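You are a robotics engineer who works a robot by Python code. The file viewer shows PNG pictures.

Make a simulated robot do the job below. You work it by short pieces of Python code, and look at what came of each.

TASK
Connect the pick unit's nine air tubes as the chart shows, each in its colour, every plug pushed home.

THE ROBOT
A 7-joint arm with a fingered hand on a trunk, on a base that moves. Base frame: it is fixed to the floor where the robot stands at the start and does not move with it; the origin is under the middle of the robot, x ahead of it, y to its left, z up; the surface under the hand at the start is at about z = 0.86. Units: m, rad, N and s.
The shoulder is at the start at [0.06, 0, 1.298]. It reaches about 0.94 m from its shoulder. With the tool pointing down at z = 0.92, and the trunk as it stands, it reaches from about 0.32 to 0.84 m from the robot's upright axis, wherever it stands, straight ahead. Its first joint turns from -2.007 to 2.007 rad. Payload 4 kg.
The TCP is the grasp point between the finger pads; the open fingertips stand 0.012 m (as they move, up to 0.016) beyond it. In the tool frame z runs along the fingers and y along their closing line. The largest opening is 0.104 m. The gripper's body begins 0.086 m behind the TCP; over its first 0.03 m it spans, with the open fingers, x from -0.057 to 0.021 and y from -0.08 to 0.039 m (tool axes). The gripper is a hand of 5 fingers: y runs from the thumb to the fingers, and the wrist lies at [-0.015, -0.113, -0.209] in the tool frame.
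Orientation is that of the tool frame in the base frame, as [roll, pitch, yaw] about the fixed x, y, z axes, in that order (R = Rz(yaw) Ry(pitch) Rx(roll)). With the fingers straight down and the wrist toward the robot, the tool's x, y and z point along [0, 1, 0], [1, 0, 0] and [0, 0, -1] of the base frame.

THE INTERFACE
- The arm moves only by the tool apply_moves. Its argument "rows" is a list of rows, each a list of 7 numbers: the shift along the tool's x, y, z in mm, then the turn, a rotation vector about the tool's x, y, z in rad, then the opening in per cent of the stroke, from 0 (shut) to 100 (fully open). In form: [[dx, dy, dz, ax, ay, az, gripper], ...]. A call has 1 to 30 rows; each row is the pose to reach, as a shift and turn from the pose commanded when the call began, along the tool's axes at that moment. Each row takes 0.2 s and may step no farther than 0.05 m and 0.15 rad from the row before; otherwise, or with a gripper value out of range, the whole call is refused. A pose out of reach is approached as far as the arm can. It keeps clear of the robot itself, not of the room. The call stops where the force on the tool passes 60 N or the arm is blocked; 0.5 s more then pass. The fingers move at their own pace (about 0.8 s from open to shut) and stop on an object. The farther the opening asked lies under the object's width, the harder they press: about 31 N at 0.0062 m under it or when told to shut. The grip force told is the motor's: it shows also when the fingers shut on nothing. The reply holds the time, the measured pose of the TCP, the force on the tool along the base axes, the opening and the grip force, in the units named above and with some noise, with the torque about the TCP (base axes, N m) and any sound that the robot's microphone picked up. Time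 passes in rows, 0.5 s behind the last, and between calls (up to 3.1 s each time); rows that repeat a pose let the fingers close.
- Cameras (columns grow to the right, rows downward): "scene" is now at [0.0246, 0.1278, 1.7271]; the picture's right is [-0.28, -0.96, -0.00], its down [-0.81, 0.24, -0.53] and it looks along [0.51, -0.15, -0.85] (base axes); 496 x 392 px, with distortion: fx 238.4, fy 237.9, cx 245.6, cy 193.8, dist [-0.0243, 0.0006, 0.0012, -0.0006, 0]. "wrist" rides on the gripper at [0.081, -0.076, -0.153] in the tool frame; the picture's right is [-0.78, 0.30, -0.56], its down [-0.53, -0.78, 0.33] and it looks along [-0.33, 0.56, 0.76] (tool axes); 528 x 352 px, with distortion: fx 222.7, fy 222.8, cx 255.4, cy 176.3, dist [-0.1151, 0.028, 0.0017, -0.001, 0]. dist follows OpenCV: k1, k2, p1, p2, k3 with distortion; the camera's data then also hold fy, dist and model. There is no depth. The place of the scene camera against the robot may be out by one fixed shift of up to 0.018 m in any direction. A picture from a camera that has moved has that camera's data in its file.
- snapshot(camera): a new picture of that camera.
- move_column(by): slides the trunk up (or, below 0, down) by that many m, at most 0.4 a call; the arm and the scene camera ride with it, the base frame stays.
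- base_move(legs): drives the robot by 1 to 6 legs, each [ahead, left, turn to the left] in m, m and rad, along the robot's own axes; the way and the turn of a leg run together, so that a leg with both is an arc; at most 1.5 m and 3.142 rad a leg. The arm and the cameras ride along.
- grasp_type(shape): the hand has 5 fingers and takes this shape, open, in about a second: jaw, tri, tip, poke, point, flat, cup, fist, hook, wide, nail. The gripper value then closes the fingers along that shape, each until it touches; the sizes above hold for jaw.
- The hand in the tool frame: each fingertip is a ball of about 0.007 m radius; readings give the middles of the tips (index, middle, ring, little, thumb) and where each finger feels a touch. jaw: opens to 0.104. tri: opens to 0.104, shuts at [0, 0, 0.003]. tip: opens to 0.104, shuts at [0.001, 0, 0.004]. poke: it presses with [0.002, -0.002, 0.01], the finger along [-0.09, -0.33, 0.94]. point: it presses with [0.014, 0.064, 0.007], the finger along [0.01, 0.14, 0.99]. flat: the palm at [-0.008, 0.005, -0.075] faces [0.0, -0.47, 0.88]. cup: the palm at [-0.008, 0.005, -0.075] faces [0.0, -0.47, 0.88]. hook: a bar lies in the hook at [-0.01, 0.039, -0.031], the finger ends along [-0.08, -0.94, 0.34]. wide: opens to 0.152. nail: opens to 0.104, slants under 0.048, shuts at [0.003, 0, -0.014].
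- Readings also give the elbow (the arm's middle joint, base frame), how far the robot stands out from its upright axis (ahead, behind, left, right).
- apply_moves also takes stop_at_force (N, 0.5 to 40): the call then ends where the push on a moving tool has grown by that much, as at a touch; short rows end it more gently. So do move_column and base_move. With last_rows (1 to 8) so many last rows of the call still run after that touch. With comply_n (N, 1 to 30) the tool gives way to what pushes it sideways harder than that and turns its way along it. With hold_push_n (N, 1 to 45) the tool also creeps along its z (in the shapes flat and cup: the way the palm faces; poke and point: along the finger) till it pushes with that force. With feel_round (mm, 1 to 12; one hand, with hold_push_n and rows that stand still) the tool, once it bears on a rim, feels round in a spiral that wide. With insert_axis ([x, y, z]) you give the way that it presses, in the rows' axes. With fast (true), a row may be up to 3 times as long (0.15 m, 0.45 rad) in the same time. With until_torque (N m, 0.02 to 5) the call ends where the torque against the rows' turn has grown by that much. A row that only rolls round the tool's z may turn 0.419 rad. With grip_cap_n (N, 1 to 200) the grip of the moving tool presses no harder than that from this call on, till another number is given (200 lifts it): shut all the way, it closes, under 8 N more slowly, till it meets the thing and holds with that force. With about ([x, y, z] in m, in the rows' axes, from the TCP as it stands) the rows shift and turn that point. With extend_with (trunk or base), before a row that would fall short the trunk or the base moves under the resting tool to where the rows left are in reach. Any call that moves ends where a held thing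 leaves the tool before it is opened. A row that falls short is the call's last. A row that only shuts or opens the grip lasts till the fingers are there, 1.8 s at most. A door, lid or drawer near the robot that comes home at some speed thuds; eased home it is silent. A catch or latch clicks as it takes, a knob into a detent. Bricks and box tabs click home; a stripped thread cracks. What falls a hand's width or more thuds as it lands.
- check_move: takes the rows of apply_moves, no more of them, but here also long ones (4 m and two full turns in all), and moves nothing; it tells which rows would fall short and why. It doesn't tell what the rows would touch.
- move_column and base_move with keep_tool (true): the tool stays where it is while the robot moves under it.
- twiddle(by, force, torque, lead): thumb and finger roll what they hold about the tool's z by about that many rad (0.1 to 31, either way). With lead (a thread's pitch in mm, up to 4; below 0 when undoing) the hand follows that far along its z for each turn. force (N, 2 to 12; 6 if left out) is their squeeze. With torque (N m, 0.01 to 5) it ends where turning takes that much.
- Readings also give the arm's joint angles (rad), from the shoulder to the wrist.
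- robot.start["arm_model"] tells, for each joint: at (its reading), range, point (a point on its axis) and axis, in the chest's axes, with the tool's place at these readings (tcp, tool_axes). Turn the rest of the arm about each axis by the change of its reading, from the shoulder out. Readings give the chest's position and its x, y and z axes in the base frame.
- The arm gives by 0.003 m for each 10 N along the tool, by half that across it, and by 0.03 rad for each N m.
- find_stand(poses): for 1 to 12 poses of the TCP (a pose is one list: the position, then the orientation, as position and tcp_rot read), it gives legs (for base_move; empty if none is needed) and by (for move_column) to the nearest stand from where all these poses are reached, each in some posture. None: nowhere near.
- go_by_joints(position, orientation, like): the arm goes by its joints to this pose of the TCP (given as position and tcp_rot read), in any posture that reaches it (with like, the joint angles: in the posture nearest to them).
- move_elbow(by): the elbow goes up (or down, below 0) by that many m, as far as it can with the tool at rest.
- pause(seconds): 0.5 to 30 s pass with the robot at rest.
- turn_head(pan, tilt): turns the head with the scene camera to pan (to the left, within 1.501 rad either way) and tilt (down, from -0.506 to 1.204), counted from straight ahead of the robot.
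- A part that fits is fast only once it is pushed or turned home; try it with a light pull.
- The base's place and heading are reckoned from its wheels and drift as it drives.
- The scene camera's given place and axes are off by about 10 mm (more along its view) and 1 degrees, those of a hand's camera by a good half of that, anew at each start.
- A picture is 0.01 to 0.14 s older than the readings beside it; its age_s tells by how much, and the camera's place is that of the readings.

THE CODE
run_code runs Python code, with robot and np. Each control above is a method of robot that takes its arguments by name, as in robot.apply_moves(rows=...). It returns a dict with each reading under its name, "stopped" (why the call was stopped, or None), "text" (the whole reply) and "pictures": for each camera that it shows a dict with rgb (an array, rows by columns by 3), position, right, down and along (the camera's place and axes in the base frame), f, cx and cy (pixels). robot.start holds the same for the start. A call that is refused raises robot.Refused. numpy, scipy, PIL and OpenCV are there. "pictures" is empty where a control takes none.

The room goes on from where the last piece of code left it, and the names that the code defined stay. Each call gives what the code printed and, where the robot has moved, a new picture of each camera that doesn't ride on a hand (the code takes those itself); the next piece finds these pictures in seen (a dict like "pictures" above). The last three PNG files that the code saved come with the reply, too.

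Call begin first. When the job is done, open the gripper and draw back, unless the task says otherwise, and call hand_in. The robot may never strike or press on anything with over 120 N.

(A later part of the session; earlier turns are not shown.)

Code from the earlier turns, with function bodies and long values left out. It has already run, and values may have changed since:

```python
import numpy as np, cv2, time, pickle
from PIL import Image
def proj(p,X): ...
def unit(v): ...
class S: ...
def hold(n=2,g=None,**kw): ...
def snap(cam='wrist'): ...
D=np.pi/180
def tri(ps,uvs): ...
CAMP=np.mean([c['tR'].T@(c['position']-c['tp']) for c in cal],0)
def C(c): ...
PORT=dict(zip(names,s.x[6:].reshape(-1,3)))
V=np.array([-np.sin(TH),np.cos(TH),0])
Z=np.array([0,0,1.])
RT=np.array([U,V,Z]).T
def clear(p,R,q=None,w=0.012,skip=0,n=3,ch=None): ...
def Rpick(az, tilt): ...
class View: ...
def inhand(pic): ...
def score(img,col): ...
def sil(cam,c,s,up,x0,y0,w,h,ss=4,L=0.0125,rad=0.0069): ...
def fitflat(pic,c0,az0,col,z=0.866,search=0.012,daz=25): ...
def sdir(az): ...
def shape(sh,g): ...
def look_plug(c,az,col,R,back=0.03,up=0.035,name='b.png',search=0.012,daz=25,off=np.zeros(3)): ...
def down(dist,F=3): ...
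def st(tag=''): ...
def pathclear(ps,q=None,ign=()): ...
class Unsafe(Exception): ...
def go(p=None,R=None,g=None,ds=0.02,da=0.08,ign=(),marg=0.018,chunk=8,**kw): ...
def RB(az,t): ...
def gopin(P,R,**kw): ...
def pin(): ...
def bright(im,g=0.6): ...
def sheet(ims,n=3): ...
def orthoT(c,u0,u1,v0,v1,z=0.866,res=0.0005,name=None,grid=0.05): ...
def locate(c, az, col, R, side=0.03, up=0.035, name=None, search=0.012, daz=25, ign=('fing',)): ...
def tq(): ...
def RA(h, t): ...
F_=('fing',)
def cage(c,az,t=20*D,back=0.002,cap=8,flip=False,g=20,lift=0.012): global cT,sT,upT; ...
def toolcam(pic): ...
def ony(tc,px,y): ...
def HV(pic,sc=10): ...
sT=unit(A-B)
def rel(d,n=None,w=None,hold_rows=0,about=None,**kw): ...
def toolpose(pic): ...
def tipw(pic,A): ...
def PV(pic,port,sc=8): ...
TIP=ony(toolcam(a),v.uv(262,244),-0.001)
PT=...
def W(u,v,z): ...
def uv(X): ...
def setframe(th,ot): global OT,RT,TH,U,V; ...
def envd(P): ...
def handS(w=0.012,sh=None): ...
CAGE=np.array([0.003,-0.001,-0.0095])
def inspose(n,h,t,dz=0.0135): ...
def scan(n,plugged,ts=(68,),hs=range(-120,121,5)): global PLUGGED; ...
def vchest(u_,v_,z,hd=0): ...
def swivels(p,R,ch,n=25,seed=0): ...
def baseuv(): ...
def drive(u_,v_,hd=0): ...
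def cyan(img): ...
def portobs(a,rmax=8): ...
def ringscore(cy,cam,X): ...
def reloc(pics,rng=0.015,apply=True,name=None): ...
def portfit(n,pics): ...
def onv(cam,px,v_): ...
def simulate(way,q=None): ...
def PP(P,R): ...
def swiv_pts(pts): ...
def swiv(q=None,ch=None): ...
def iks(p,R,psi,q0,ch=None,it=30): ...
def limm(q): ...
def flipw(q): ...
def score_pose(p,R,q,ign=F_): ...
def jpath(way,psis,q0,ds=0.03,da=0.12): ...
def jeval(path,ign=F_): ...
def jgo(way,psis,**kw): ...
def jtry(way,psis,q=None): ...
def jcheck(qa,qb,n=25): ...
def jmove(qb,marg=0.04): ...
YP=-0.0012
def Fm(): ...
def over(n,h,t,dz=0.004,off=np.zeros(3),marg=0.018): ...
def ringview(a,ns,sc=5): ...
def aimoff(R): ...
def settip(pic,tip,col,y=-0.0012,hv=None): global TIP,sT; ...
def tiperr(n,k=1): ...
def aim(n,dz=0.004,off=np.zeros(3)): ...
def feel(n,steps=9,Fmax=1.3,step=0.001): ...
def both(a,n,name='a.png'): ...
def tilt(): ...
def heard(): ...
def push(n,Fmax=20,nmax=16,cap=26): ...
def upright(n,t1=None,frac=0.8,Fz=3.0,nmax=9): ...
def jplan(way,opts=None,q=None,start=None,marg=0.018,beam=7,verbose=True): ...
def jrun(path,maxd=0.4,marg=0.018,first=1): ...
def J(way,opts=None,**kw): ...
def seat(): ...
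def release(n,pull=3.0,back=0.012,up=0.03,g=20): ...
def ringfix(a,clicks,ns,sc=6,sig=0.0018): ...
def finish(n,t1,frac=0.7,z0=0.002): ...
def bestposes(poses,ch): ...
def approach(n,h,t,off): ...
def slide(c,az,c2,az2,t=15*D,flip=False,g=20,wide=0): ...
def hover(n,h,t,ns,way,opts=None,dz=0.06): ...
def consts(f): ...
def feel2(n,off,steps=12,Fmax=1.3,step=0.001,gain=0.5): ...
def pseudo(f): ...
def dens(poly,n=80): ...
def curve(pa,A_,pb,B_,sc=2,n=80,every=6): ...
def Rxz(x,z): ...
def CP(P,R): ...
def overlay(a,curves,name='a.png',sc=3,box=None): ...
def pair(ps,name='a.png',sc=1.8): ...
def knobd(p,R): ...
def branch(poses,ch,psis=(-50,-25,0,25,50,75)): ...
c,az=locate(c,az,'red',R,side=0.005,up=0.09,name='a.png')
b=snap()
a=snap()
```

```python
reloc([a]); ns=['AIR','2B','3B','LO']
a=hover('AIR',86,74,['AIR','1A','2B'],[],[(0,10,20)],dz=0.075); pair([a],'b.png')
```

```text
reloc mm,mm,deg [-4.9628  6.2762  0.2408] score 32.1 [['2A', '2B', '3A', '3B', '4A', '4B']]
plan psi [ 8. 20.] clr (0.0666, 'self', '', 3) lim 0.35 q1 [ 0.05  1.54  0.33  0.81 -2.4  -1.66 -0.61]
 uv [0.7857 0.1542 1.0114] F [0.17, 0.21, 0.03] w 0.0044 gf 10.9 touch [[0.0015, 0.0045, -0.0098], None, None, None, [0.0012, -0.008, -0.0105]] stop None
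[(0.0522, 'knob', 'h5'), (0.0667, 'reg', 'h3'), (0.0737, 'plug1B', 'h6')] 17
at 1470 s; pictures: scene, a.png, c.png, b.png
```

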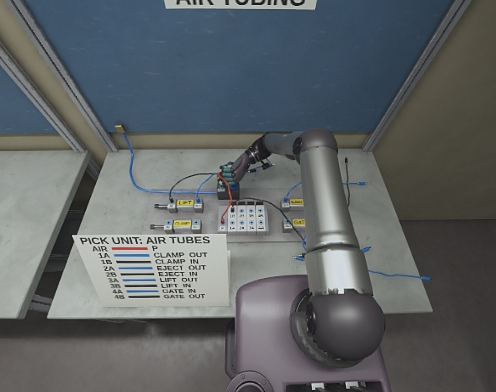

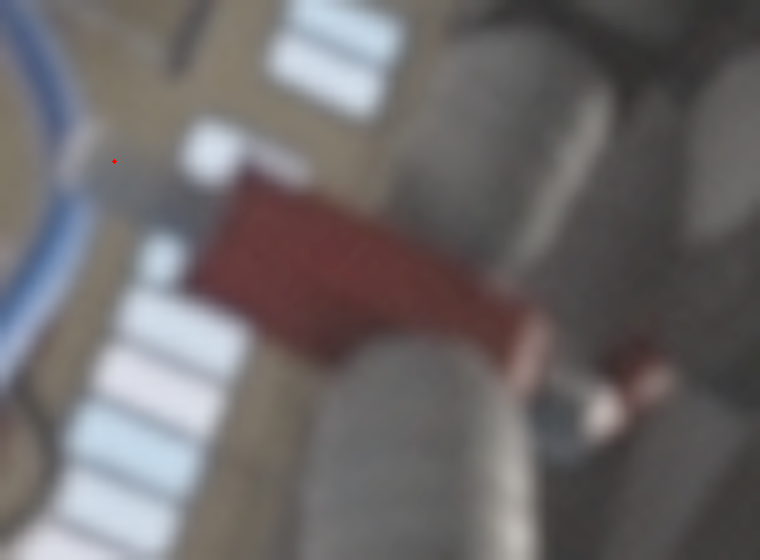

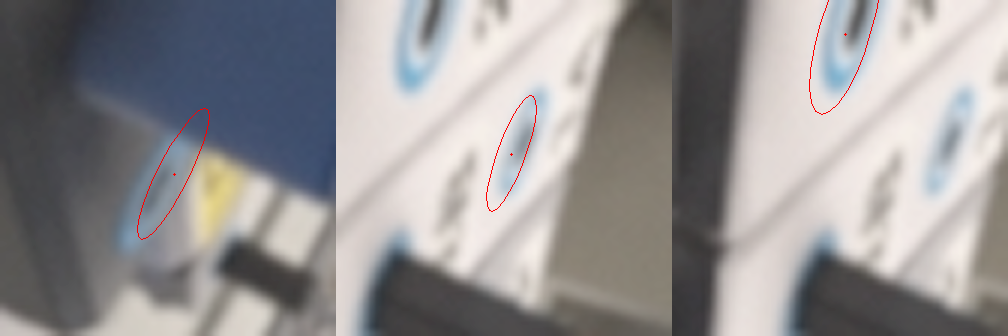

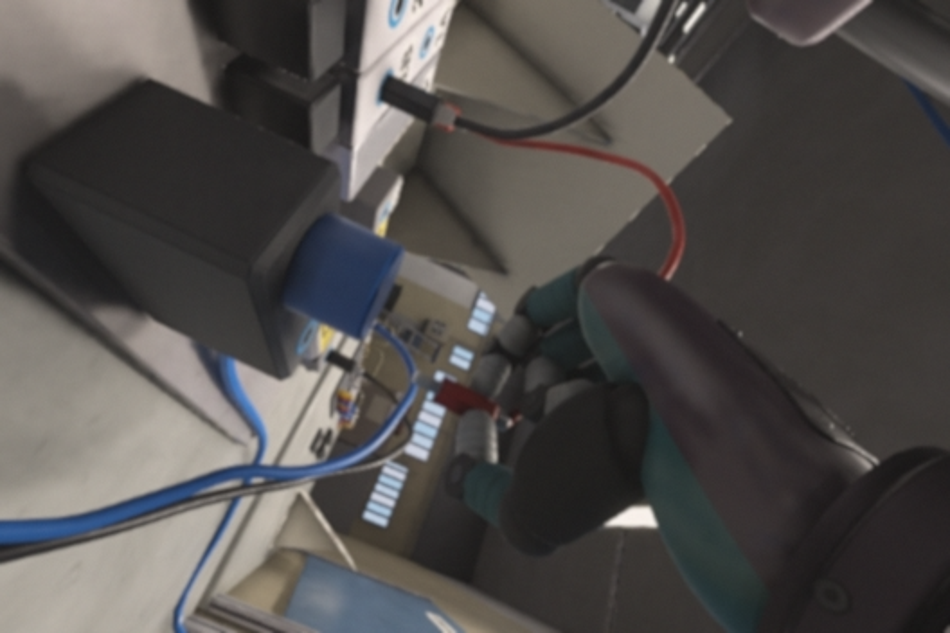

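```python
ah=a
J([PP(W(0.775,0.14,1.03),RA(86*D,40*D))],[(10,20)]); hold(3); st(); v2=snap()
J([PP(W(0.765,0.15,1.03),RA(50*D,35*D))],[(10,20)]); hold(3); st(); v3=snap()
im=np.vstack([ringview(v,['AIR','1A','2B','3B'],6) for v in (v2,v3)]); Image.fromarray(im).save('c.png'); pair([v2,v3],'b.png')
pseudo(ringview); pseudo(ringfix); print(PT['AIR'],uv(PORT['AIR']))
```

```text
plan psi [17. 10.] clr (0.076, 'knob', 'h2', 0) lim 0.28 q1 [-0.12  1.28  0.18  0.97 -2.58 -1.48 -0.18]
 uv [0.7765 0.1521 1.0204] F [0.17, 0.21, -0.44] w 0.0044 gf 10.7 touch [[0.0013, 0.0041, -0.0095], None, None, None, [0.0018, -0.0076, -0.0093]] stop None
plan psi [ 7. 10.] clr (0.0892, 'knob', 'h14', 3) lim 0.38 q1 [-0.07  1.07  0.2   1.44 -2.23 -0.93 -0.01]
 uv [0.7728 0.1585 1.019 ] F [0.02, 0.11, -0.14] w 0.0044 gf 11.3 touch [[0.0024, 0.0039, -0.0099], None, None, None, [0.0026, -0.008, -0.0096]] stop None
ringview (a, ns, sc=5) 
 L20: 
 L21: np .hstack|self ns get_iter n build_list0 get_iter for_iter =>n bright View a PORT n [] 28 28 sc call5 .ring|self PORT n [] 0.009 call2 .dot|self PORT n [] 1 ('r',) call2 .im 0.75 call2 list_append jump_backwar end_for =>n call1 return_value 
 LNone: 
 L21: =>n reraise
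ringfix (a, clicks, ns, sc=6, sig=0.0018) 
 L2: 
 L3: C a call1 =>cam build_list0 =>obs 
 L4: clicks .items|self call0 get_iter for_iter unpack_seque =>n unpack_seque =>X, Y 
 L5: View a PORT n [] 28 28 sc call5 =>v obs .append|self n, v .uv|self X, ns .index|self n call1 56 * sc * - Y call2 build_tuple2 call1 jump_backwar 
 L4: end_for 
 L6: cam obs sig build_tuple3 <code> make_functio set_function =>f 
 L7: least_squares f np .zeros|self 3 call1 0.001 ('x_scale',) call3 =>r print 'offset mm' r .x RT @ 1000 * .round|self 1 call1 'res' r .fun .round|self 1 call1 call4 r .x return_value
(0.7858999999999999, 0.1445) [0.7859 0.1445 0.936 ]
at 1475 s; pictures: scene, c.png, b.png
```

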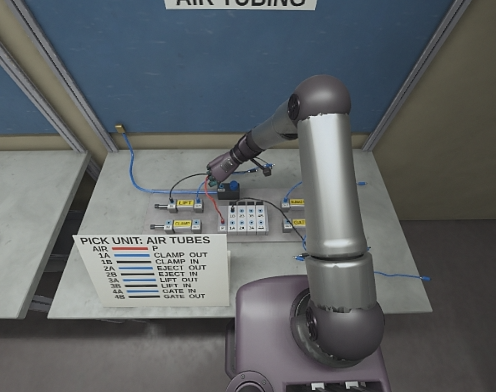

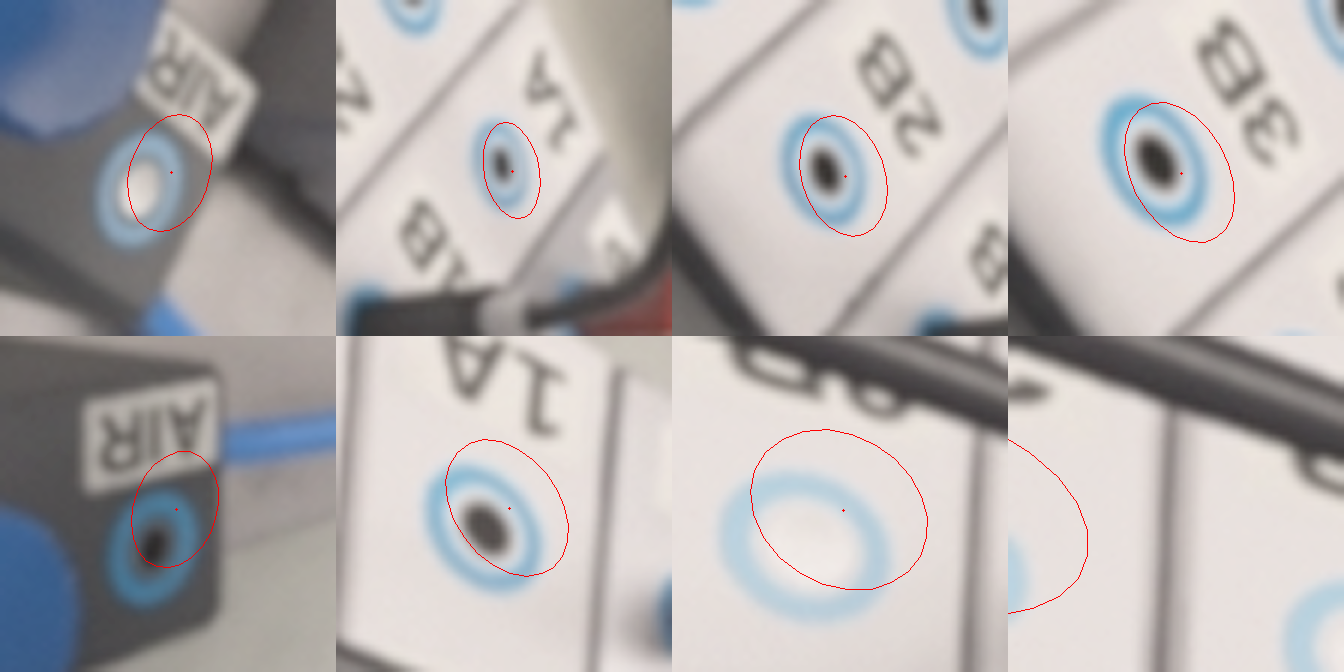

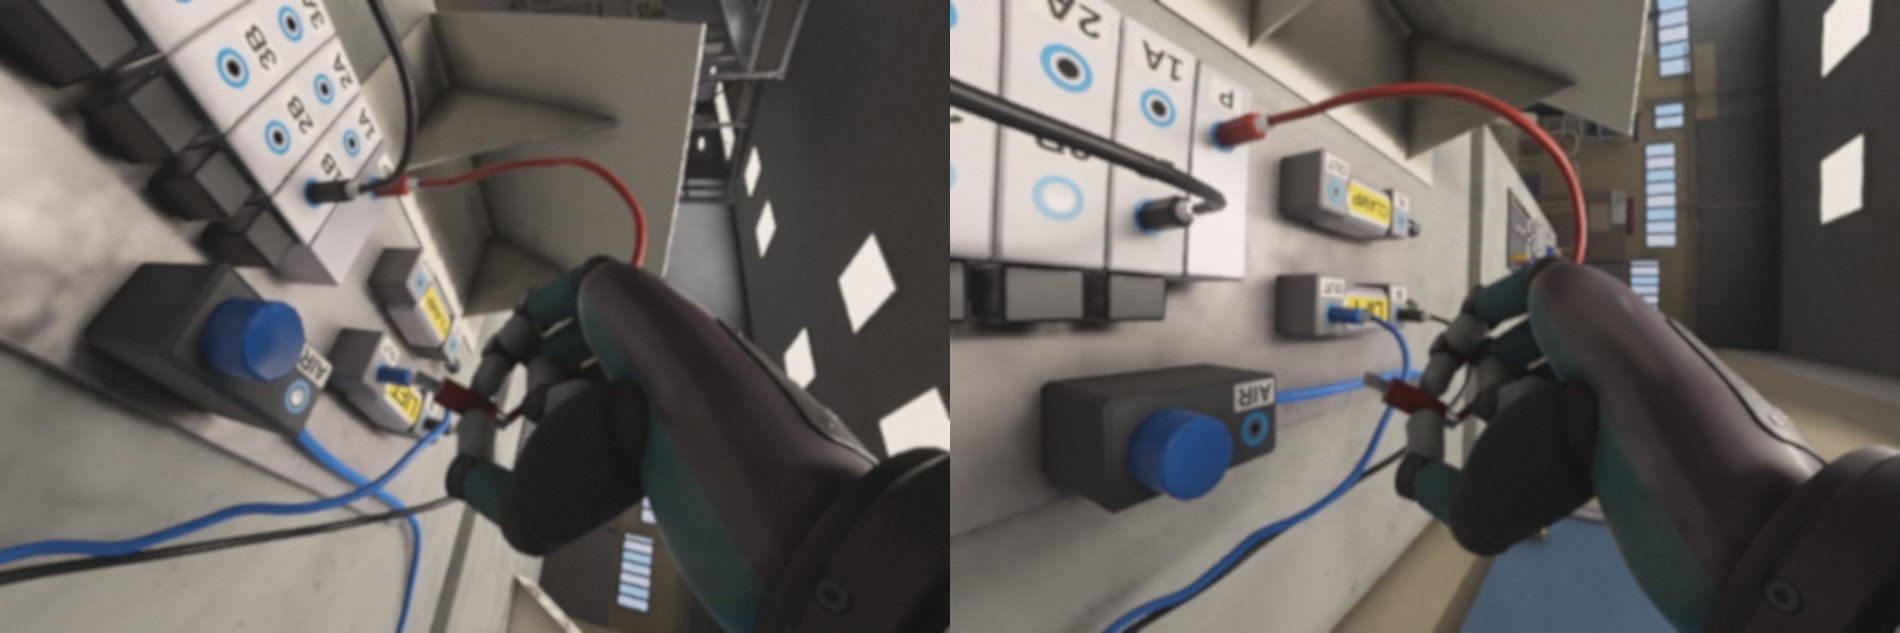

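```python
def ringpx(a,n,X,Y,k): return View(a,PORT[n],28,28,6).uv(X-k*336,Y)
def tri3(pics,px):
    cs=[C(p) for p in pics]; X=tri(cs,px); return X,[np.round(proj(c_,X)-np.array(q_).ravel(),1) for c_,q_ in zip(cs,px)]
obs={'AIR':[(159,188),(139,188),(154,212)],'1A':[(521,146),(501,163),(484,192)],'2B':[(855,22),(824,170),(804,211)]}
res3={}
for k,n in enumerate(['AIR','1A','2B']):
    X,r=tri3([ah,v2,v3],[ringpx(p,n,*o,k) for p,o in zip([ah,v2,v3],obs[n])]); res3[n]=X; print(n,((X-PORT[n])@RT*1000).round(1),r)
for p,i in ((ah,0),(v2,1),(v3,2)):
    ringfix(p,{n:obs[n][i] for n in obs},['AIR','1A','2B'],sig=0.005)
```

```text
AIR [ 4.7 -5.3  0.6] [array([-0.2,  0.5]), array([ 0.2, -0.3]), array([-0.2, -0. ])]
1A [ 5.5 -4.9  2.7] [array([0.1, 0.1]), array([-0.1,  0.1]), array([-0. , -0.1])]
2B [ 5.7 -4.6  3. ] [array([0., 0.]), array([-0.2, -0.1]), array([0.3, 0. ])]
offset mm [ 3.3 -3.4  1.3] res [ 2.5  0.5 -1.1  0.1 -1.5 -0.7  0.8 -0.6  0.3]
offset mm [ 4.2 -4.   0.7] res [ 2.  -0.2 -1.   0.5 -1.1 -0.3  1.  -0.6  0.1]
offset mm [ 4.9 -3.8  0.2] res [ 1.  -0.4 -0.7  0.7 -0.1 -0.4  1.1 -0.6  0. ]
at 1475 s; pictures: none, as the robot has not moved
```

```python
pseudo(setframe)
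reloc([v2,v3,ah])
for k,n in enumerate(['AIR','1A','2B']): print(n,((res3[n]-PORT[n])@RT*1000).round(1))
a=hover('AIR',86,74,['AIR','1A'],[],[(10,20)],dz=0.075)
```

```text
setframe (th, ot) 
 L7: 
 L9: th =>TH np .array|self np .cos|self TH call1 np .sin|self TH call1 0 build_list3 call1 =>U np .array|self np .sin|self TH call1 unary_negati np .cos|self TH call1 0 build_list3 call1 =>V np .array|self U V Z build_list3 call1 .T =>RT np .array|self ot float call2 =>OT 
 L10: PT .items|self call0 get_iter for_iter unpack_seque =>n unpack_seque =>u_, v_ W u_, v_ n 'AIR' bool(==) pop_jump_if_ 0.936 jump_forward 0.914 call3 PORT n => jump_backwar end_for return_const
reloc mm,mm,deg [ 4.5575 -2.4318 -0.4632] score 32.9 [['1A', '2A', '2B', '3A', '3B', 'AIR', 'CO'], ['1A', '2A', '2B', 'AIR', 'CI', 'CO'], []]
AIR [ 0.5 -1.2  0.6]
1A [ 1.6 -2.   2.7]
2B [ 2.1 -1.3  3. ]
plan psi [ 8. 20.] clr (0.0661, 'self', '', 6) lim 0.35 q1 [ 0.06  1.55  0.33  0.8  -2.4  -1.66 -0.61]
 uv [0.7866 0.1545 1.0113] F [0.19, -0.03, -0.02] w 0.0036 gf 10.9 touch [[0.0045, 0.0034, -0.009], None, None, None, [0.0041, -0.0075, -0.0085]] stop None
[(0.0517, 'knob', 'h5'), (0.0665, 'reg', 'h3'), (0.0741, 'plug1B', 'h6')] 18
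at 1479 s; pictures: scene, a.png, c.png
```

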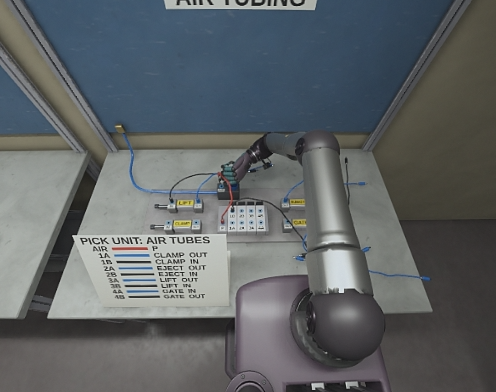

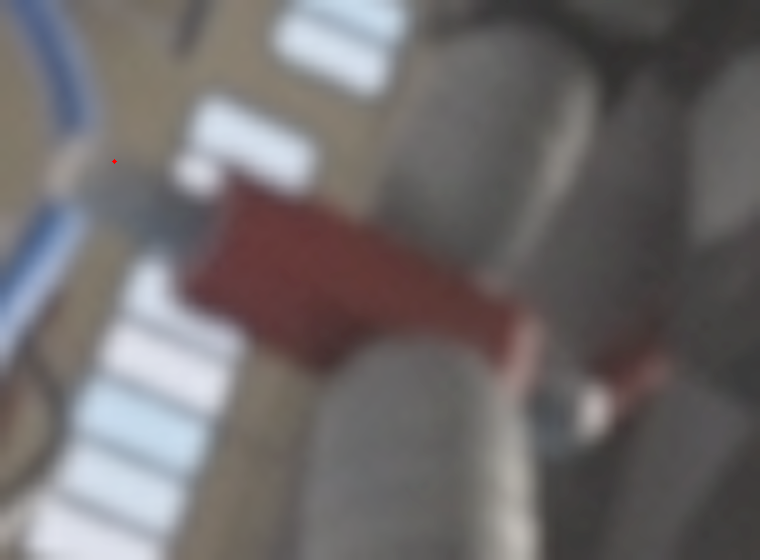

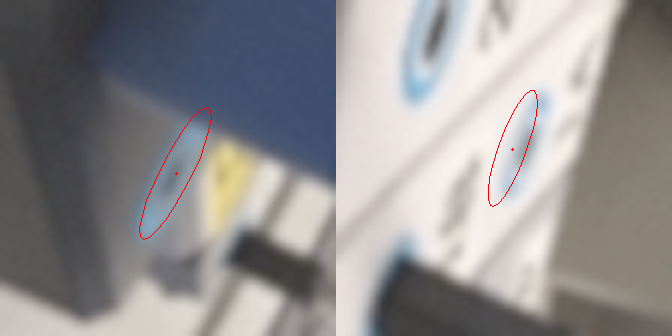

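```python
settip(a,(63,172),(598,422),y=-0.0006); off=RT@np.array([0.5,-1.2,0.])*1e-3
a=approach('AIR',85,73,off); a=aim('AIR',dz=0.004,off=off); a=feel2('AIR',off,steps=9); both(a,'AIR'); print(knobd(S.p,S.R))
```

```text
TIP [ 0.0295 -0.0006  0.0023] theta 73.8 len 0.0467 axis z at x=3mm -0.0054
[(0.0175, 'knob', 'h12'), (0.029, 'reg', 'h2'), (0.0465, 'plug1B', 'h6')]
aim err [ 0.6  0.8 -1.5] F0 [-0.17 -0.28 -0.28]
  feel cmd 3.0 [0.6 0.9 2.2] F [-0.1  0.1 -0.2] gf 11.1 w 0.0036
  feel cmd 2.0 [-0.1  0.4  1.4] F [ 0.   0.3 -0.1] gf 10.8 w 0.0036
  feel cmd 1.0 [0.1 0.3 0.4] F [-0.1 -0.   0.3] gf 10.7 w 0.0036
  feel cmd 0.0 [ 0.4 -0.1  0.3] F [-0.2  0.1  1.8] gf 10.3 w 0.003
(np.float64(16.0), 50, 20.9, 'reg')
at 1488 s; pictures: scene, b.png, a.png
```

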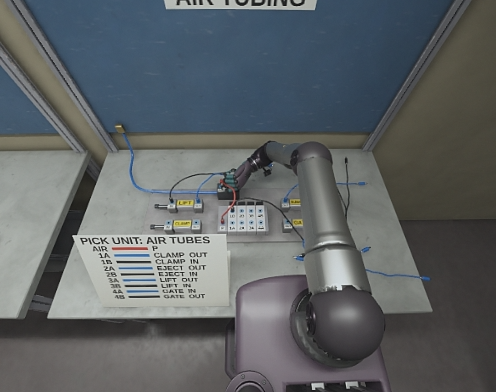

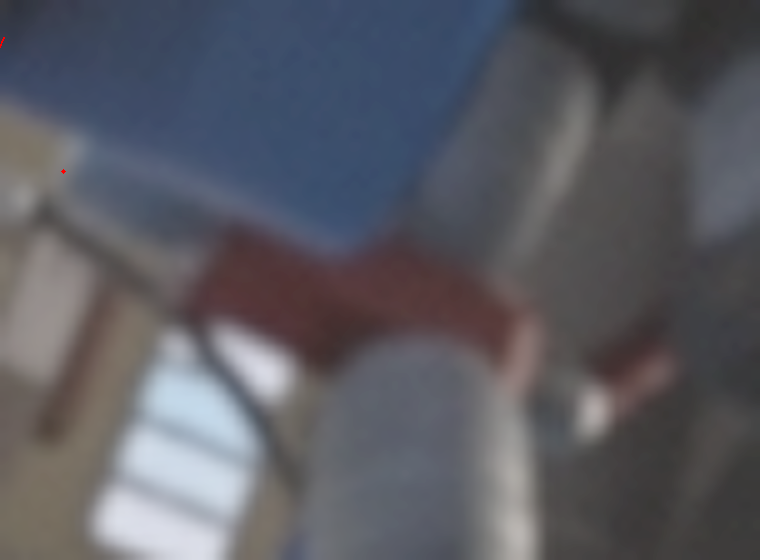

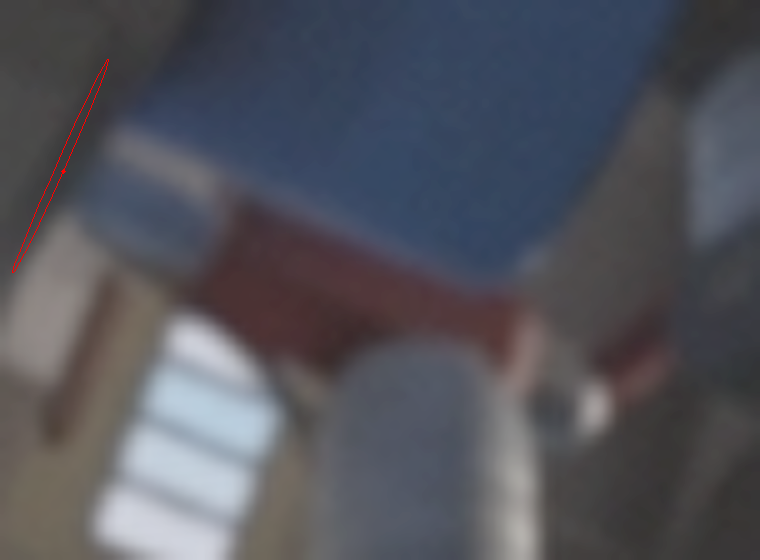

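```python
rel(Z*0.004); hold(2)
def raydir():
    d=S.R@(TIP-CAMP); return unit(d*[1,1,0])
off2=off+raydir()*0.0025; print(raydir()@RT)
a=aim('AIR',dz=0.003,off=off2); a=feel2('AIR',off2,steps=8,Fmax=1.0); both(a,'AIR')
```

```text
[-0.3402  0.9404  0.    ]
aim err [-0.1  0.  -0.6] F0 [ 0.16  0.01 -0.5 ]
  feel cmd 2.0 [-0.1  1.   2.7] F [-0.  -0.4 -0.3] gf 10.6 w 0.0033
  feel cmd 1.0 [-0.1  0.3  1. ] F [ 0.2  0.  -0. ] gf 10.8 w 0.0033
  feel cmd 0.0 [0.2 0.4 0.6] F [ 0.2 -0.   0.3] gf 10.8 w 0.0033
  feel cmd -1.0 [0.6 0.  0.2] F [-0.1  0.2  1.3] gf 11.0 w 0.0033
at 1496 s; pictures: scene, a.png
```

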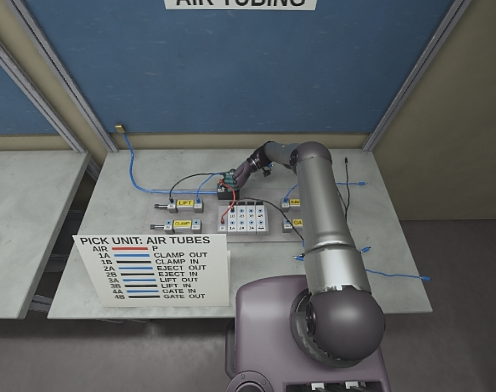

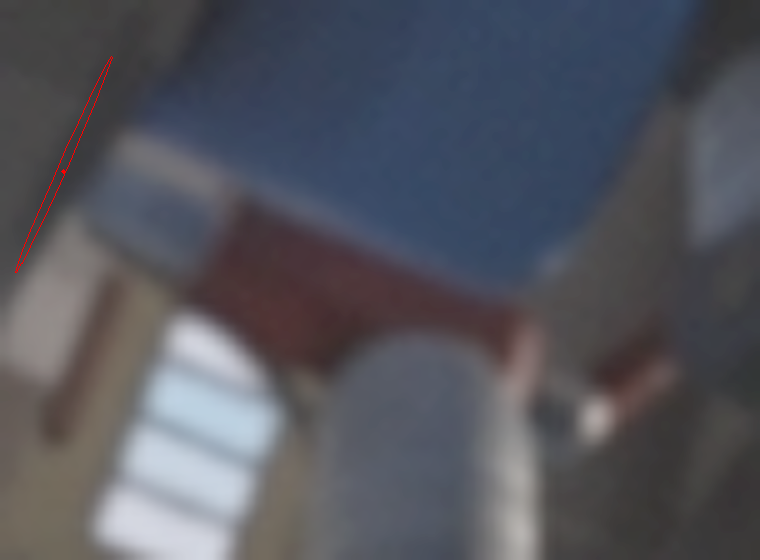

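```python
rel(Z*0.005); hold(1)
R=RA(92*D,55*D); go(PORT['AIR']+off+Z*0.005-R@TIP,R,ds=0.006,da=0.05,ign=F_,marg=0.012); hold(3)
e,a=tiperr('AIR'); print((e@RT*1000).round(1),S.r['gripper_width']); both(a,'AIR')
v=View(a,PORT['AIR'],30,24,12).ring(PORT['AIR']+off+Z*0.0006,0.009).dot(PORT['AIR']+off+Z*0.0006,r=1); Image.fromarray(np.array(bright(v.im,0.6))).save('b.png')
```

```text
[ 0.6 -3.   4.6] 0.0025
at 1500 s; pictures: scene, a.png, b.png
```

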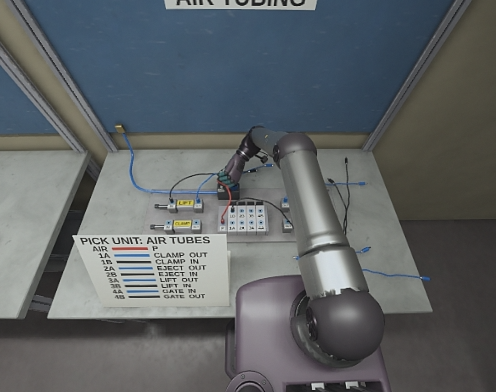

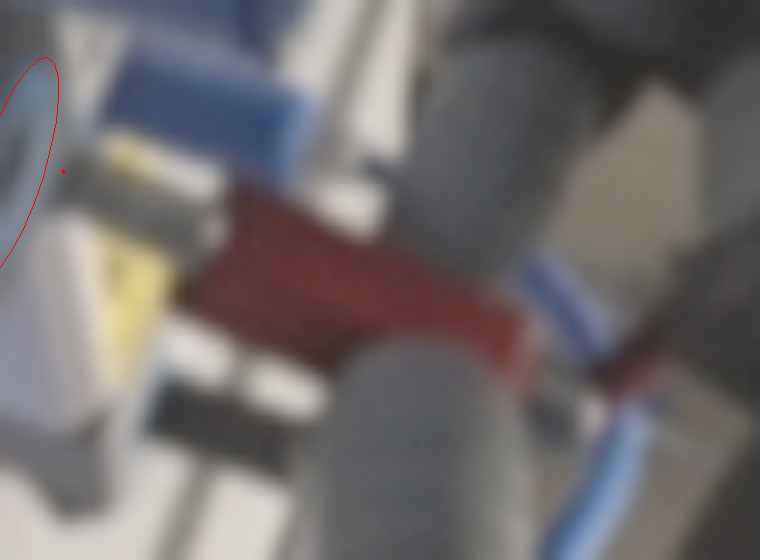

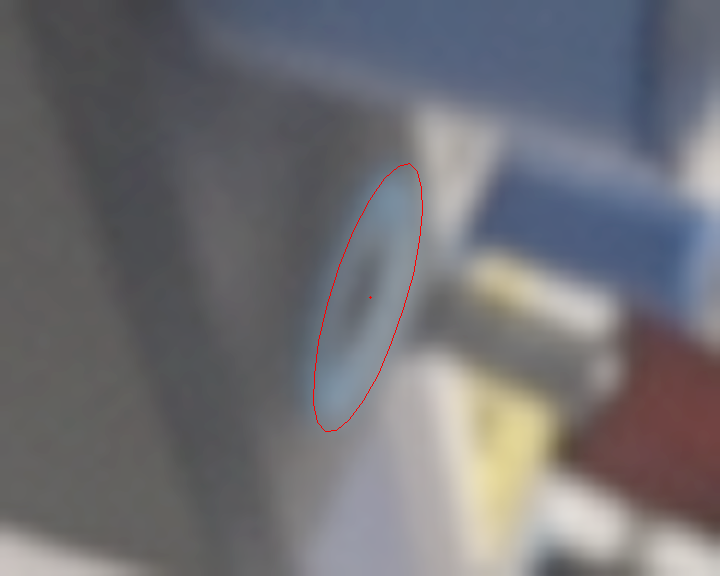

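```python
def probe(n,o,zs=0.003,steps=8,Fmax=1.0,hit=-0.0012):
    a=aim(n,dz=zs,off=o); a=feel2(n,o,steps=steps,Fmax=Fmax); e,a=tiperr(n); F=Fm()
    return e[2]<hit,a
a=approach('AIR',86,73,off)
for d in (-0.0025,0.005):
    o=off+raydir()*d; print('try',d); ok,a=probe('AIR',o)
    if ok: break
    rel(Z*0.004); hold(1)
both(a,'AIR'); print(ok)
```

```text
[(0.0199, 'knob', 'h2'), (0.0305, 'reg', 'h3'), (0.0486, 'plug1B', 'h6')]
try -0.0025
aim err [-0.6 -0.7  0.1] F0 [ 0.27 -0.19  0.21]
  feel cmd 2.0 [-0.7 -0.7  3.1] F [ 0.1 -0.3 -0.1] gf 10.7 w 0.0025
  feel cmd 1.0 [0.8 1.  0.7] F [ 0.4 -0.1 -0.3] gf 10.7 w 0.0025
  feel cmd 0.0 [-0.3  0.2 -0.1] F [-0.   0.1  0.8] gf 10.9 w 0.0025
  feel cmd -1.0 [-0.2 -0.7 -1.2] F [-0.1  0.2  4. ] gf 24.5 w 0.002
try 0.005
aim err [-0.6  0.1  0.2] F0 [ 0.12  0.21 -0.09]
  feel cmd 2.0 [ 0.  -0.8  1.8] F [-0.   0.   0.2] gf 11.1 w 0.002
  feel cmd 1.0 [1.2 0.5 0.3] F [-0.1 -0.3  1.2] gf 10.6 w 0.0021
False
at 1516 s; pictures: scene, b.png, a.png
```

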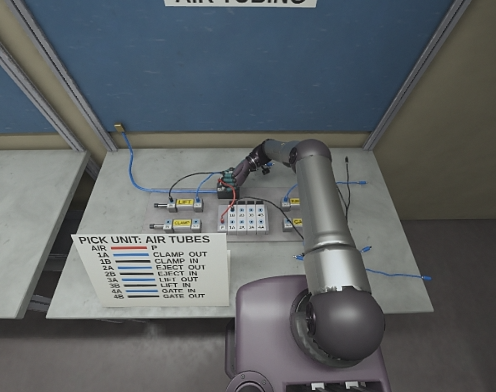

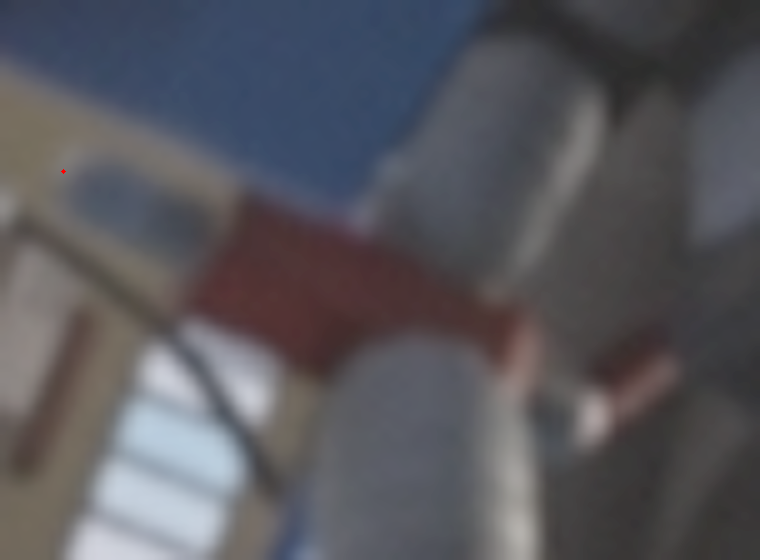

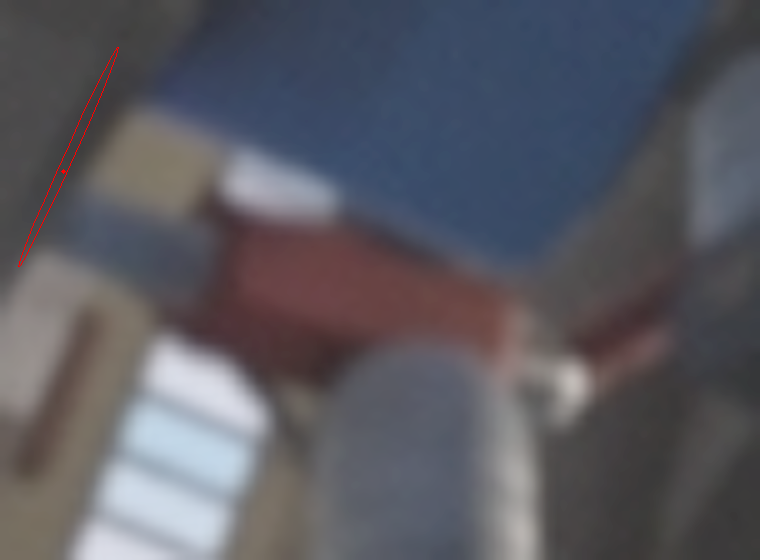

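```python
rel(Z*0.006); hold(2,0,grip_cap_n=14); st(); e,a=tiperr('AIR'); print((e@RT*1000).round(1)); both(a,'AIR'); pair([a],'b.png'); print(S.r.keys()); print(S.r['text'])
```

```text
uv [0.7853 0.1558 0.9737] F [0.23, 0.22, -0.19] w 0.0021 gf 6.7 touch [[0.0018, 0.0025, -0.0094], None, None, None, [0.0003, -0.0079, -0.0082]] stop None
[-0.2  4.6  9.2]
dict_keys(['stopped', 'text', 'time_s', 'position', 'tcp_rot', 'force', 'mean force', 'wrist_torque', 'gripper_width', 'grip_force', 'shape', 'fingertips', 'touch', 'joint angles', 'elbow', "joints allow a turn about the tool's z of", 'trunk travel left (down, up)', 'robot x, y, heading', 'stands out', 'chest position', 'chest axes', 'head pan, tilt', 'pictures'])
time_s: 1517.4
position: [0.7476, 0.291, 0.9737]
tcp_rot: [-3.135, 1.278, -1.467]
force: [-0.3, 0.3, 0.9]
mean force: [0.23, 0.22, -0.19]
wrist_torque: [-0.03, 0.02, 0.03]
gripper_width: 0.0021
grip_force: 6.7
shape: nail
fingertips: [[0.0035, 0.007, -0.0126], [-0.0083, -0.0018, -0.0589], [-0.0243, -0.0035, -0.0665], [-0.0381, -0.0049, -0.071], [0.002, -0.0131, -0.0132]]
touch: [[0.0018, 0.0025, -0.0094], -, -, -, [0.0003, -0.0079, -0.0082]]
joint angles: [0.019, 1.611, 0.264, 0.731, -2.353, -1.67, -0.63]
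elbow: [0.6398, 0.0056, 1.287]
joints allow a turn about the tool's z of: [6.283, -2.443]
trunk travel left (down, up): [-0.882, 0.108]
robot x, y, heading: [0.2329, -0.0605, 0.181]
stands out: [0.73, 0.276, 0.276, 0.276]
chest position: [0.238, -0.0592, 1.3006]
chest axes: [[0.9842, 0.1772, -0.0023], [-0.1772, 0.9842, -0.0008], [0.0021, 0.0012, 1.0]]
head pan, tilt: [0.002, 0.998]
at 1517 s; pictures: scene, a.png, b.png
```

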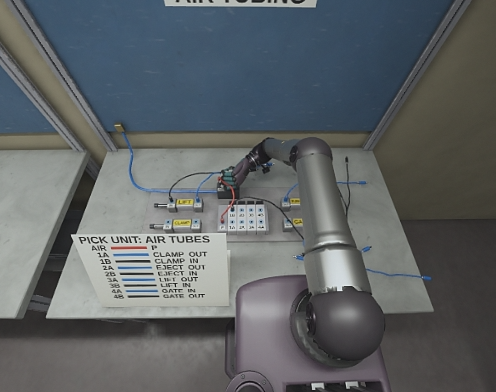

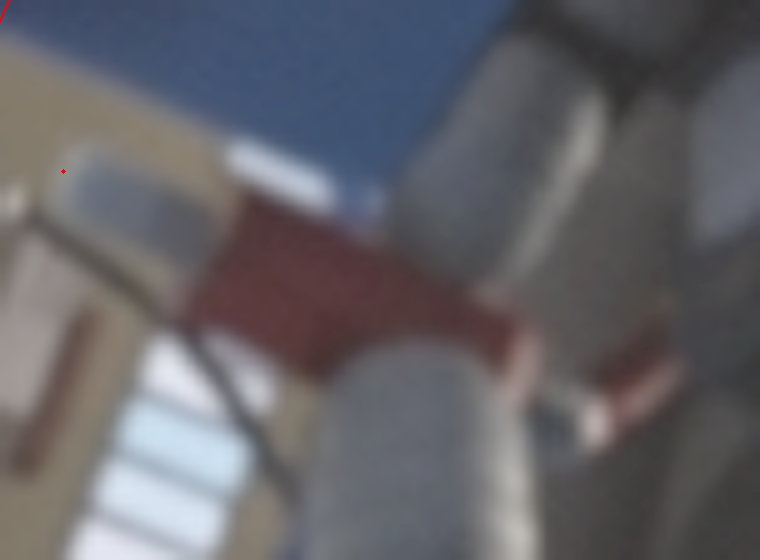

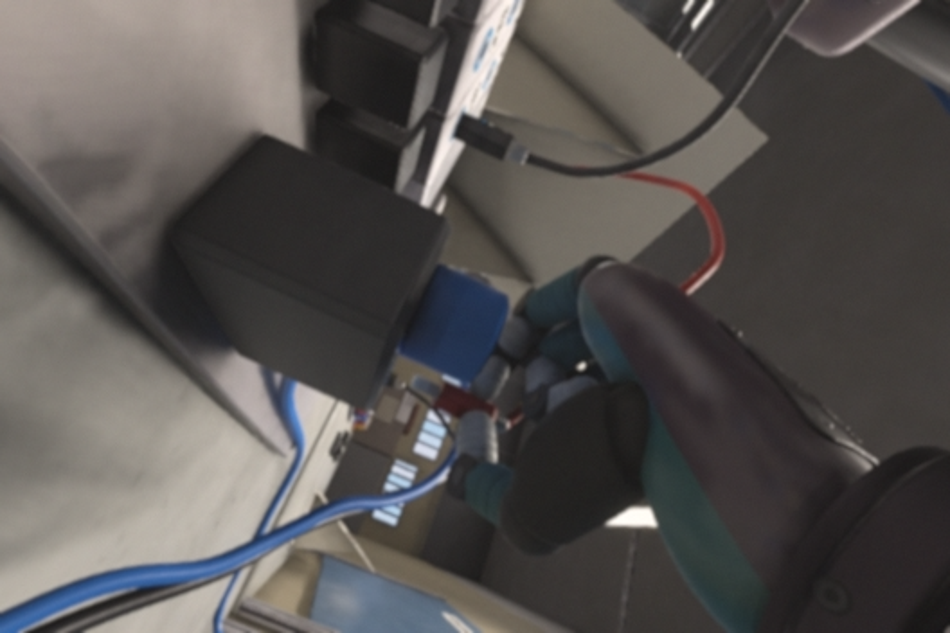

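```python
def ymid(k=4):
    ys=[]
    for i in range(k):
        hold(1); f=S.r['fingertips']; ys.append((f[0][1]+f[4][1])/2)
    return float(np.mean(ys))
y=ymid(); print('ymid',y); a=snap(); settip(a,(62,182),(598,430),y=y); print(CAGE)
ok,a=probe('AIR',off,zs=0.003); both(a,'AIR'); print(ok)
```

```text
ymid -0.00305
TIP [ 0.0305 -0.003  -0.0014] theta 85.2 len 0.05 axis z at x=3mm -0.0037
[ 0.003  -0.001  -0.0095]
aim err [-0.7 -0.6  1.4] F0 [ 0.37 -0.13 -0.21]
  feel cmd 2.0 [-1.1 -0.3  3.5] F [ 0.3 -0.1 -0.1] gf 6.7 w 0.0021
  feel cmd 1.0 [ 0.4 -1.4  2. ] F [ 0.1 -0.2 -0.1] gf 6.0 w 0.0021
  feel cmd 0.0 [-0.  -0.6  1.4] F [ 0.2  0.3 -0.4] gf 6.3 w 0.0021
  feel cmd -1.0 [ 0.1 -0.2 -0.2] F [ 0.5  0.1 -0.2] gf 6.2 w 0.0021
  feel cmd -2.0 [ 0.8  0.4 -0.3] F [ 0.3 -0.1 -0. ] gf 6.2 w 0.0021
  feel cmd -3.0 [ 1.4  0.5 -0.9] F [-0.1  0.1  0.4] gf 6.6 w 0.0021
  feel cmd -4.0 [ 0.4  0.6 -2.3] F [0.6 0.1 1.3] gf 6.7 w 0.0021
True
at 1528 s; pictures: scene, a.png
```

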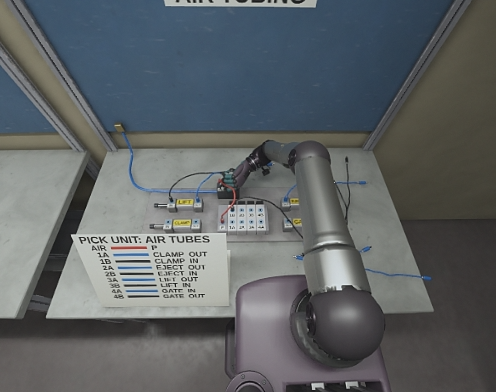

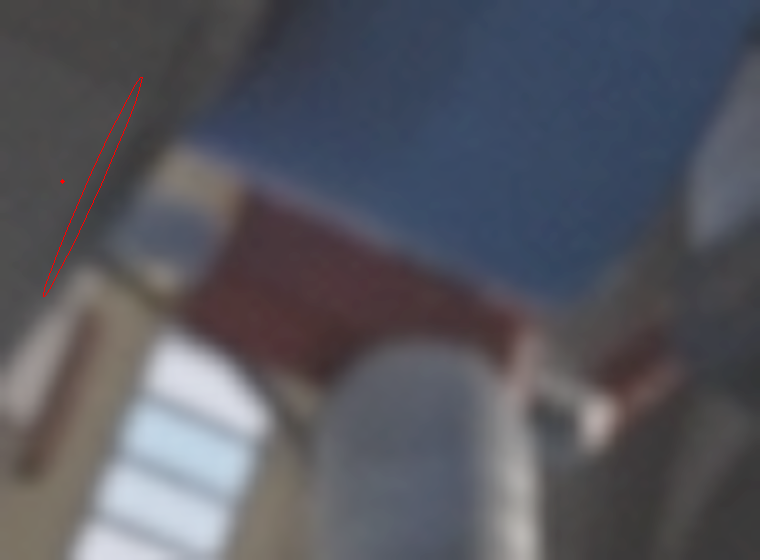

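```python
for f in [settip,upright,finish,push,release]: pseudo(f)
print(sT,YP)
```

```text
settip (pic, tip, col, y=-0.0012, hv=None) 
 L2: 
 L4: hv pop_jump_if_ HV pic call1 =>hv toolcam pic call1 =>tc ony tc, hv .uv tip call0 y call3 =>TIP ony tc, hv .uv col call0 -0.0012 y 0.0012 + 0.8 * - call3 =>B unit TIP B - call1 =>sT 
 L5: print 'TIP' TIP 'theta' round np .degrees|self np .arctan2|self sT 0 [] sT 2 [] call2 call1 1 call2 'len' round np .linalg .norm|self TIP B - call1 4 call2 'axis z at x=3mm' round TIP sT TIP 0 [] 0.003 - * sT 0 [] / - 2 [] 4 call2 call8 return_const
upright (n, t1=None, frac=0.8, Fz=3.0, nmax=9) 
 L4: 
 L5: hold 1 0 10 ('grip_cap_n',) call3 
 L6: S .R sT @ =>s 0.0235 s * build_list0 (1, 1, 0) list_extend * max s 2 [] unary_negati 0.8 call2 / frac * =>d int np .clip|self np .ceil|self np .linalg .norm|self d call1 0.0013 / call1 2 nmax call3 call1 =>N, t1 pop_jump_if_ 0 jump_forward t1 tilt call0 - D * =>dt 
 L7: print 'upright by' d RT @ 1000 * .round|self 1 call1 'tilt' round tilt call0 1 call2 call4 
 L8: range N call1 get_iter for_iter =>k 
 L9: Fm call0 =>F np .clip|self F 2 [] Fz - 0.0005 * -0.0013 0.001 call3 =>dz 
 L10: rel d, N / Z dz * + 1 S .R None None build_slice2 1 build_tuple2 [] unary_negati dt * N / CAGE 3 ('n', 'w', 'about', 'hold_rows') call5 Fm call0 =>F tiperr n call1 unpack_seque =>e, a 
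 L11: print '  up' e RT @ 1000 * .round|self 1 call1 'F' F RT @ .round|self 1 call1 'gf' S .r 'grip_force' [] 'w' S .r 'gripper_width' [] 't' round tilt call0 1 call2 call10 
 L12: S .r 'stopped' [] pop_jump_if_ print S .r 'stopped' [] call1 
 L14: a return_value 
 L13: F None 2 binary_slice unary_negati unit d None 2 binary_slice call1 @ 3.0 bool(>) pop_jump_if_ jump_backwar 
 L14: a return_value 
 L8: end_for 
 L14: a return_value
finish (n, t1, frac=0.7, z0=0.002) 
 L2: 
 L3: upright n, t1 frac ('frac',) call3 
 L4: Fm call0 2 [] 6 bool(>) pop_jump_if_ S .r 'gripper_width' [] 0.002 bool(<) pop_jump_if_ np .hypot Fm call0 None 2 binary_slice call0 6 bool(>) pop_jump_if_ print 'not pushing' call1 return_const 
 L5: push n call1 
 L6: S .snapped pop_jump_if_ print 'NO SNAP' call1 return_const 
 L7: range 3 call1 get_iter for_iter =>k 
 L8: Fm call0 2 [] 14 bool(>) pop_jump_if_ jump_forward 
 L9: rel Z unary_negati 0.001 * 3 ('hold_rows',) call2 print '  home?' Fm call0 tiperr n call1 0 [] RT @ 1000 * .round|self 1 call1 heard call0 call4 jump_backwar 
 L7: end_for 
 L10: print '  clr' clear S .p S .R S .q 2 ('n',) call4 'T' S .r 'wrist_torque' [] call4 
 L11: return_const
push (n, Fmax=20, nmax=16, cap=32) 
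 L15: 
 L16: hold 2 0 cap ('grip_cap_n',) call3 None =>snapF 0 =>prev 
 L17: range nmax call1 get_iter for_iter =>k 
 L18: Fm call0 =>F np .clip|self F None 2 binary_slice 0.0004 * -0.001 0.001 call3 =>lat, F 2 [] =>prev 
 L19: rel np .r_ lat -0.0013 build_tuple2 [] 1 3 ('n', 'hold_rows') call3 Fm call0 =>F tiperr n call1 unpack_seque =>e, a heard call0 =>hd_ 
 L20: print '  push' e RT @ 1000 * .round|self 1 call1 'F' F RT @ .round|self 1 call1 'gf' S .r 'grip_force' [] 'w' S .r 'gripper_width' [] hd_ pop_jump_if_ '' call9 
 L21: S .r 'stopped' [] pop_jump_if_ print S .r 'stopped' [] call1 jump_forward 
 L22: any <code> make_functio hd_ get_iter call0 call1 pop_jump_if_ prev =>snapF 
 L23: snapF pop_jump_if_ F 2 [] 13.5 bool(>) pop_jump_if_ hd_ pop_jump_if_ jump_forward 
 L24: F 2 [] Fmax bool(>) pop_jump_if_ np .hypot F None 2 binary_slice call0 6 bool(>) pop_jump_if_ jump_backwar jump_forward 
 L17: end_for 
 L25: snapF None is_op S =>snapped a return_value
release (n, pull=3.0, back=0.012, up=0.03, g=20) 
 L2: 
 L3: range 12 call1 get_iter for_iter =>k 
 L4: Fm call0 =>F rel np .r_ np .clip|self F None 2 binary_slice 0.0004 * -0.001 0.001 call3 np .clip|self F 2 [] pull + 1 + 0.0004 * 0.0007 0.003 call3 build_tuple2 [] 1 3 ('n', 'hold_rows') call3 
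 L5: Fm call0 2 [] pull unary_negati bool(<) pop_jump_if_ jump_backwar jump_forward 
 L3: end_for 
 L6: print 'pull' Fm call0 'steps' k 1 + 'tip' tiperr n call1 0 [] RT @ 1000 * .round|self 1 call1 call6 Fm call0 2 [] pull unary_negati < =>ok 
 L7: rel Z unary_negati 0.0012 * 1 ('hold_rows',) call2 hold 5 g call2 unit S .R None None build_slice2 2 build_tuple2 [] build_list0 (1, 1, 0) list_extend * call1 =>hh PLUGGED .add|self n call1 
 L8: rel back unary_negati hh * 0.5 * Z 0.012 * + 4 ('n',) call2 rel back unary_negati hh * 0.5 * Z up 0.012 - * + 4 ('n',) call2 st 'released' call1 ok return_value
[ 0.9943 -0.0665  0.0837] -0.0012
at 1528 s; pictures: none, as the robot has not moved
```

```python
def settip2(pic,tip,col,ym=None):
    global TIP,sT
    ym=ymid() if ym is None else ym
    hv=HV(pic); tc=toolcam(pic); TIP=ony(tc,hv.uv(*tip),ym+0.0003); B_=ony(tc,hv.uv(*col),ym-0.00025); sT=unit(TIP-B_)
    print('ym',round(ym,4),'TIP',TIP,'theta',round(np.degrees(np.arctan2(sT[0],sT[2])),1),'len',round(np.linalg.norm(TIP-B_),4),'axis z',round((TIP-sT*(TIP[0]-0.003)/sT[0])[2],4))
def gap(): f=np.array(S.r['fingertips']); return float(np.linalg.norm(f[0]-f[4]))
def finish2(n,t1,frac=0.7):
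    upright(n,t1,frac=frac); F=Fm()
    if F[2]>6 or gap()<0.0175 or np.hypot(*F[:2])>6: print('not pushing',F,gap()); return False
    push(n)
    if not S.snapped: print('NO SNAP'); return False
    for k in range(3):
        if Fm()[2]>14: break
        rel(-Z*0.001,hold_rows=3); print('  home?',Fm(),(tiperr(n)[0]@RT*1000).round(1),heard())
    print('  clr',clear(S.p,S.R,S.q,n=2),'T',S.r['wrist_torque']); return True
settip2(a,(62,182),(598,430),ym=-0.003)
ok=finish2('AIR',70); print(knobd(S.p,S.R)); a=snap(); both(a,'AIR'); pair([a],'b.png')
```

```text
ym -0.003 TIP [ 0.0303 -0.0027 -0.0006] theta 74.8 len 0.046 axis z -0.0081
upright by [-0.2 -0.4  0. ] tilt 73.2
  up [ 0.5  1.  -2.5] F [0.4 0.6 2.2] gf 9.9 w 0.0027 t 71.7
  up [-0.5 -1.2 -2.6] F [1.6 0.7 1.4] gf 5.9 w 0.0022 t 70.1
  push [-0.3 -1.2 -3.6] F [2.1 0.1 2.6] gf 30.9 w 0.0 
  push [ 0.7 -1.3 -4.4] F [0.9 0.3 5.1] gf 31.4 w 0.0 
  push [ 0.4 -1.6 -5. ] F [-0.9  0.   6.3] gf 31.2 w 0.0 
  push [ 0.9 -1.5 -6.1] F [-0.5 -0.6  8.2] gf 31.0 w 0.0 
  push [-0.3 -1.8 -7.7] F [-1.1 -0.1  9.7] gf 31.2 w 0.0 
  push [-1.  -2.  -7.8] F [ 0.3 -0.4 10.8] gf 30.7 w 0.0 
  push [-0.3 -1.7 -8. ] F [-1.  -0.4 13.2] gf 31.3 w 0.0 
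  push [-0.3 -1.9 -8.1] F [-1.1 -0.2 13.8] gf 31.7 w 0.0 
  push [ -1.1  -2.7 -10. ] F [-0.3 -0.1 15.4] gf 31.2 w 0.0 
  push [ -1.3  -2.6 -10.5] F [ 0.2 -0.7 17.6] gf 31.2 w 0.0 
  push [ -1.3  -1.5 -10. ] F [-0.8 -1.3 18.8] gf 31.2 w 0.0 
  push [ -1.5  -3.  -11.1] F [-2.1 -0.8 19.4] gf 30.7 w 0.0 
  push [ -1.5  -3.3 -12.8] F [-0.6 -0.2 20.6] gf 31.1 w 0.0 
NO SNAP
(np.float64(8.3), 19, 9.3, 'reg')
at 1545 s; pictures: scene, a.png, b.png
```

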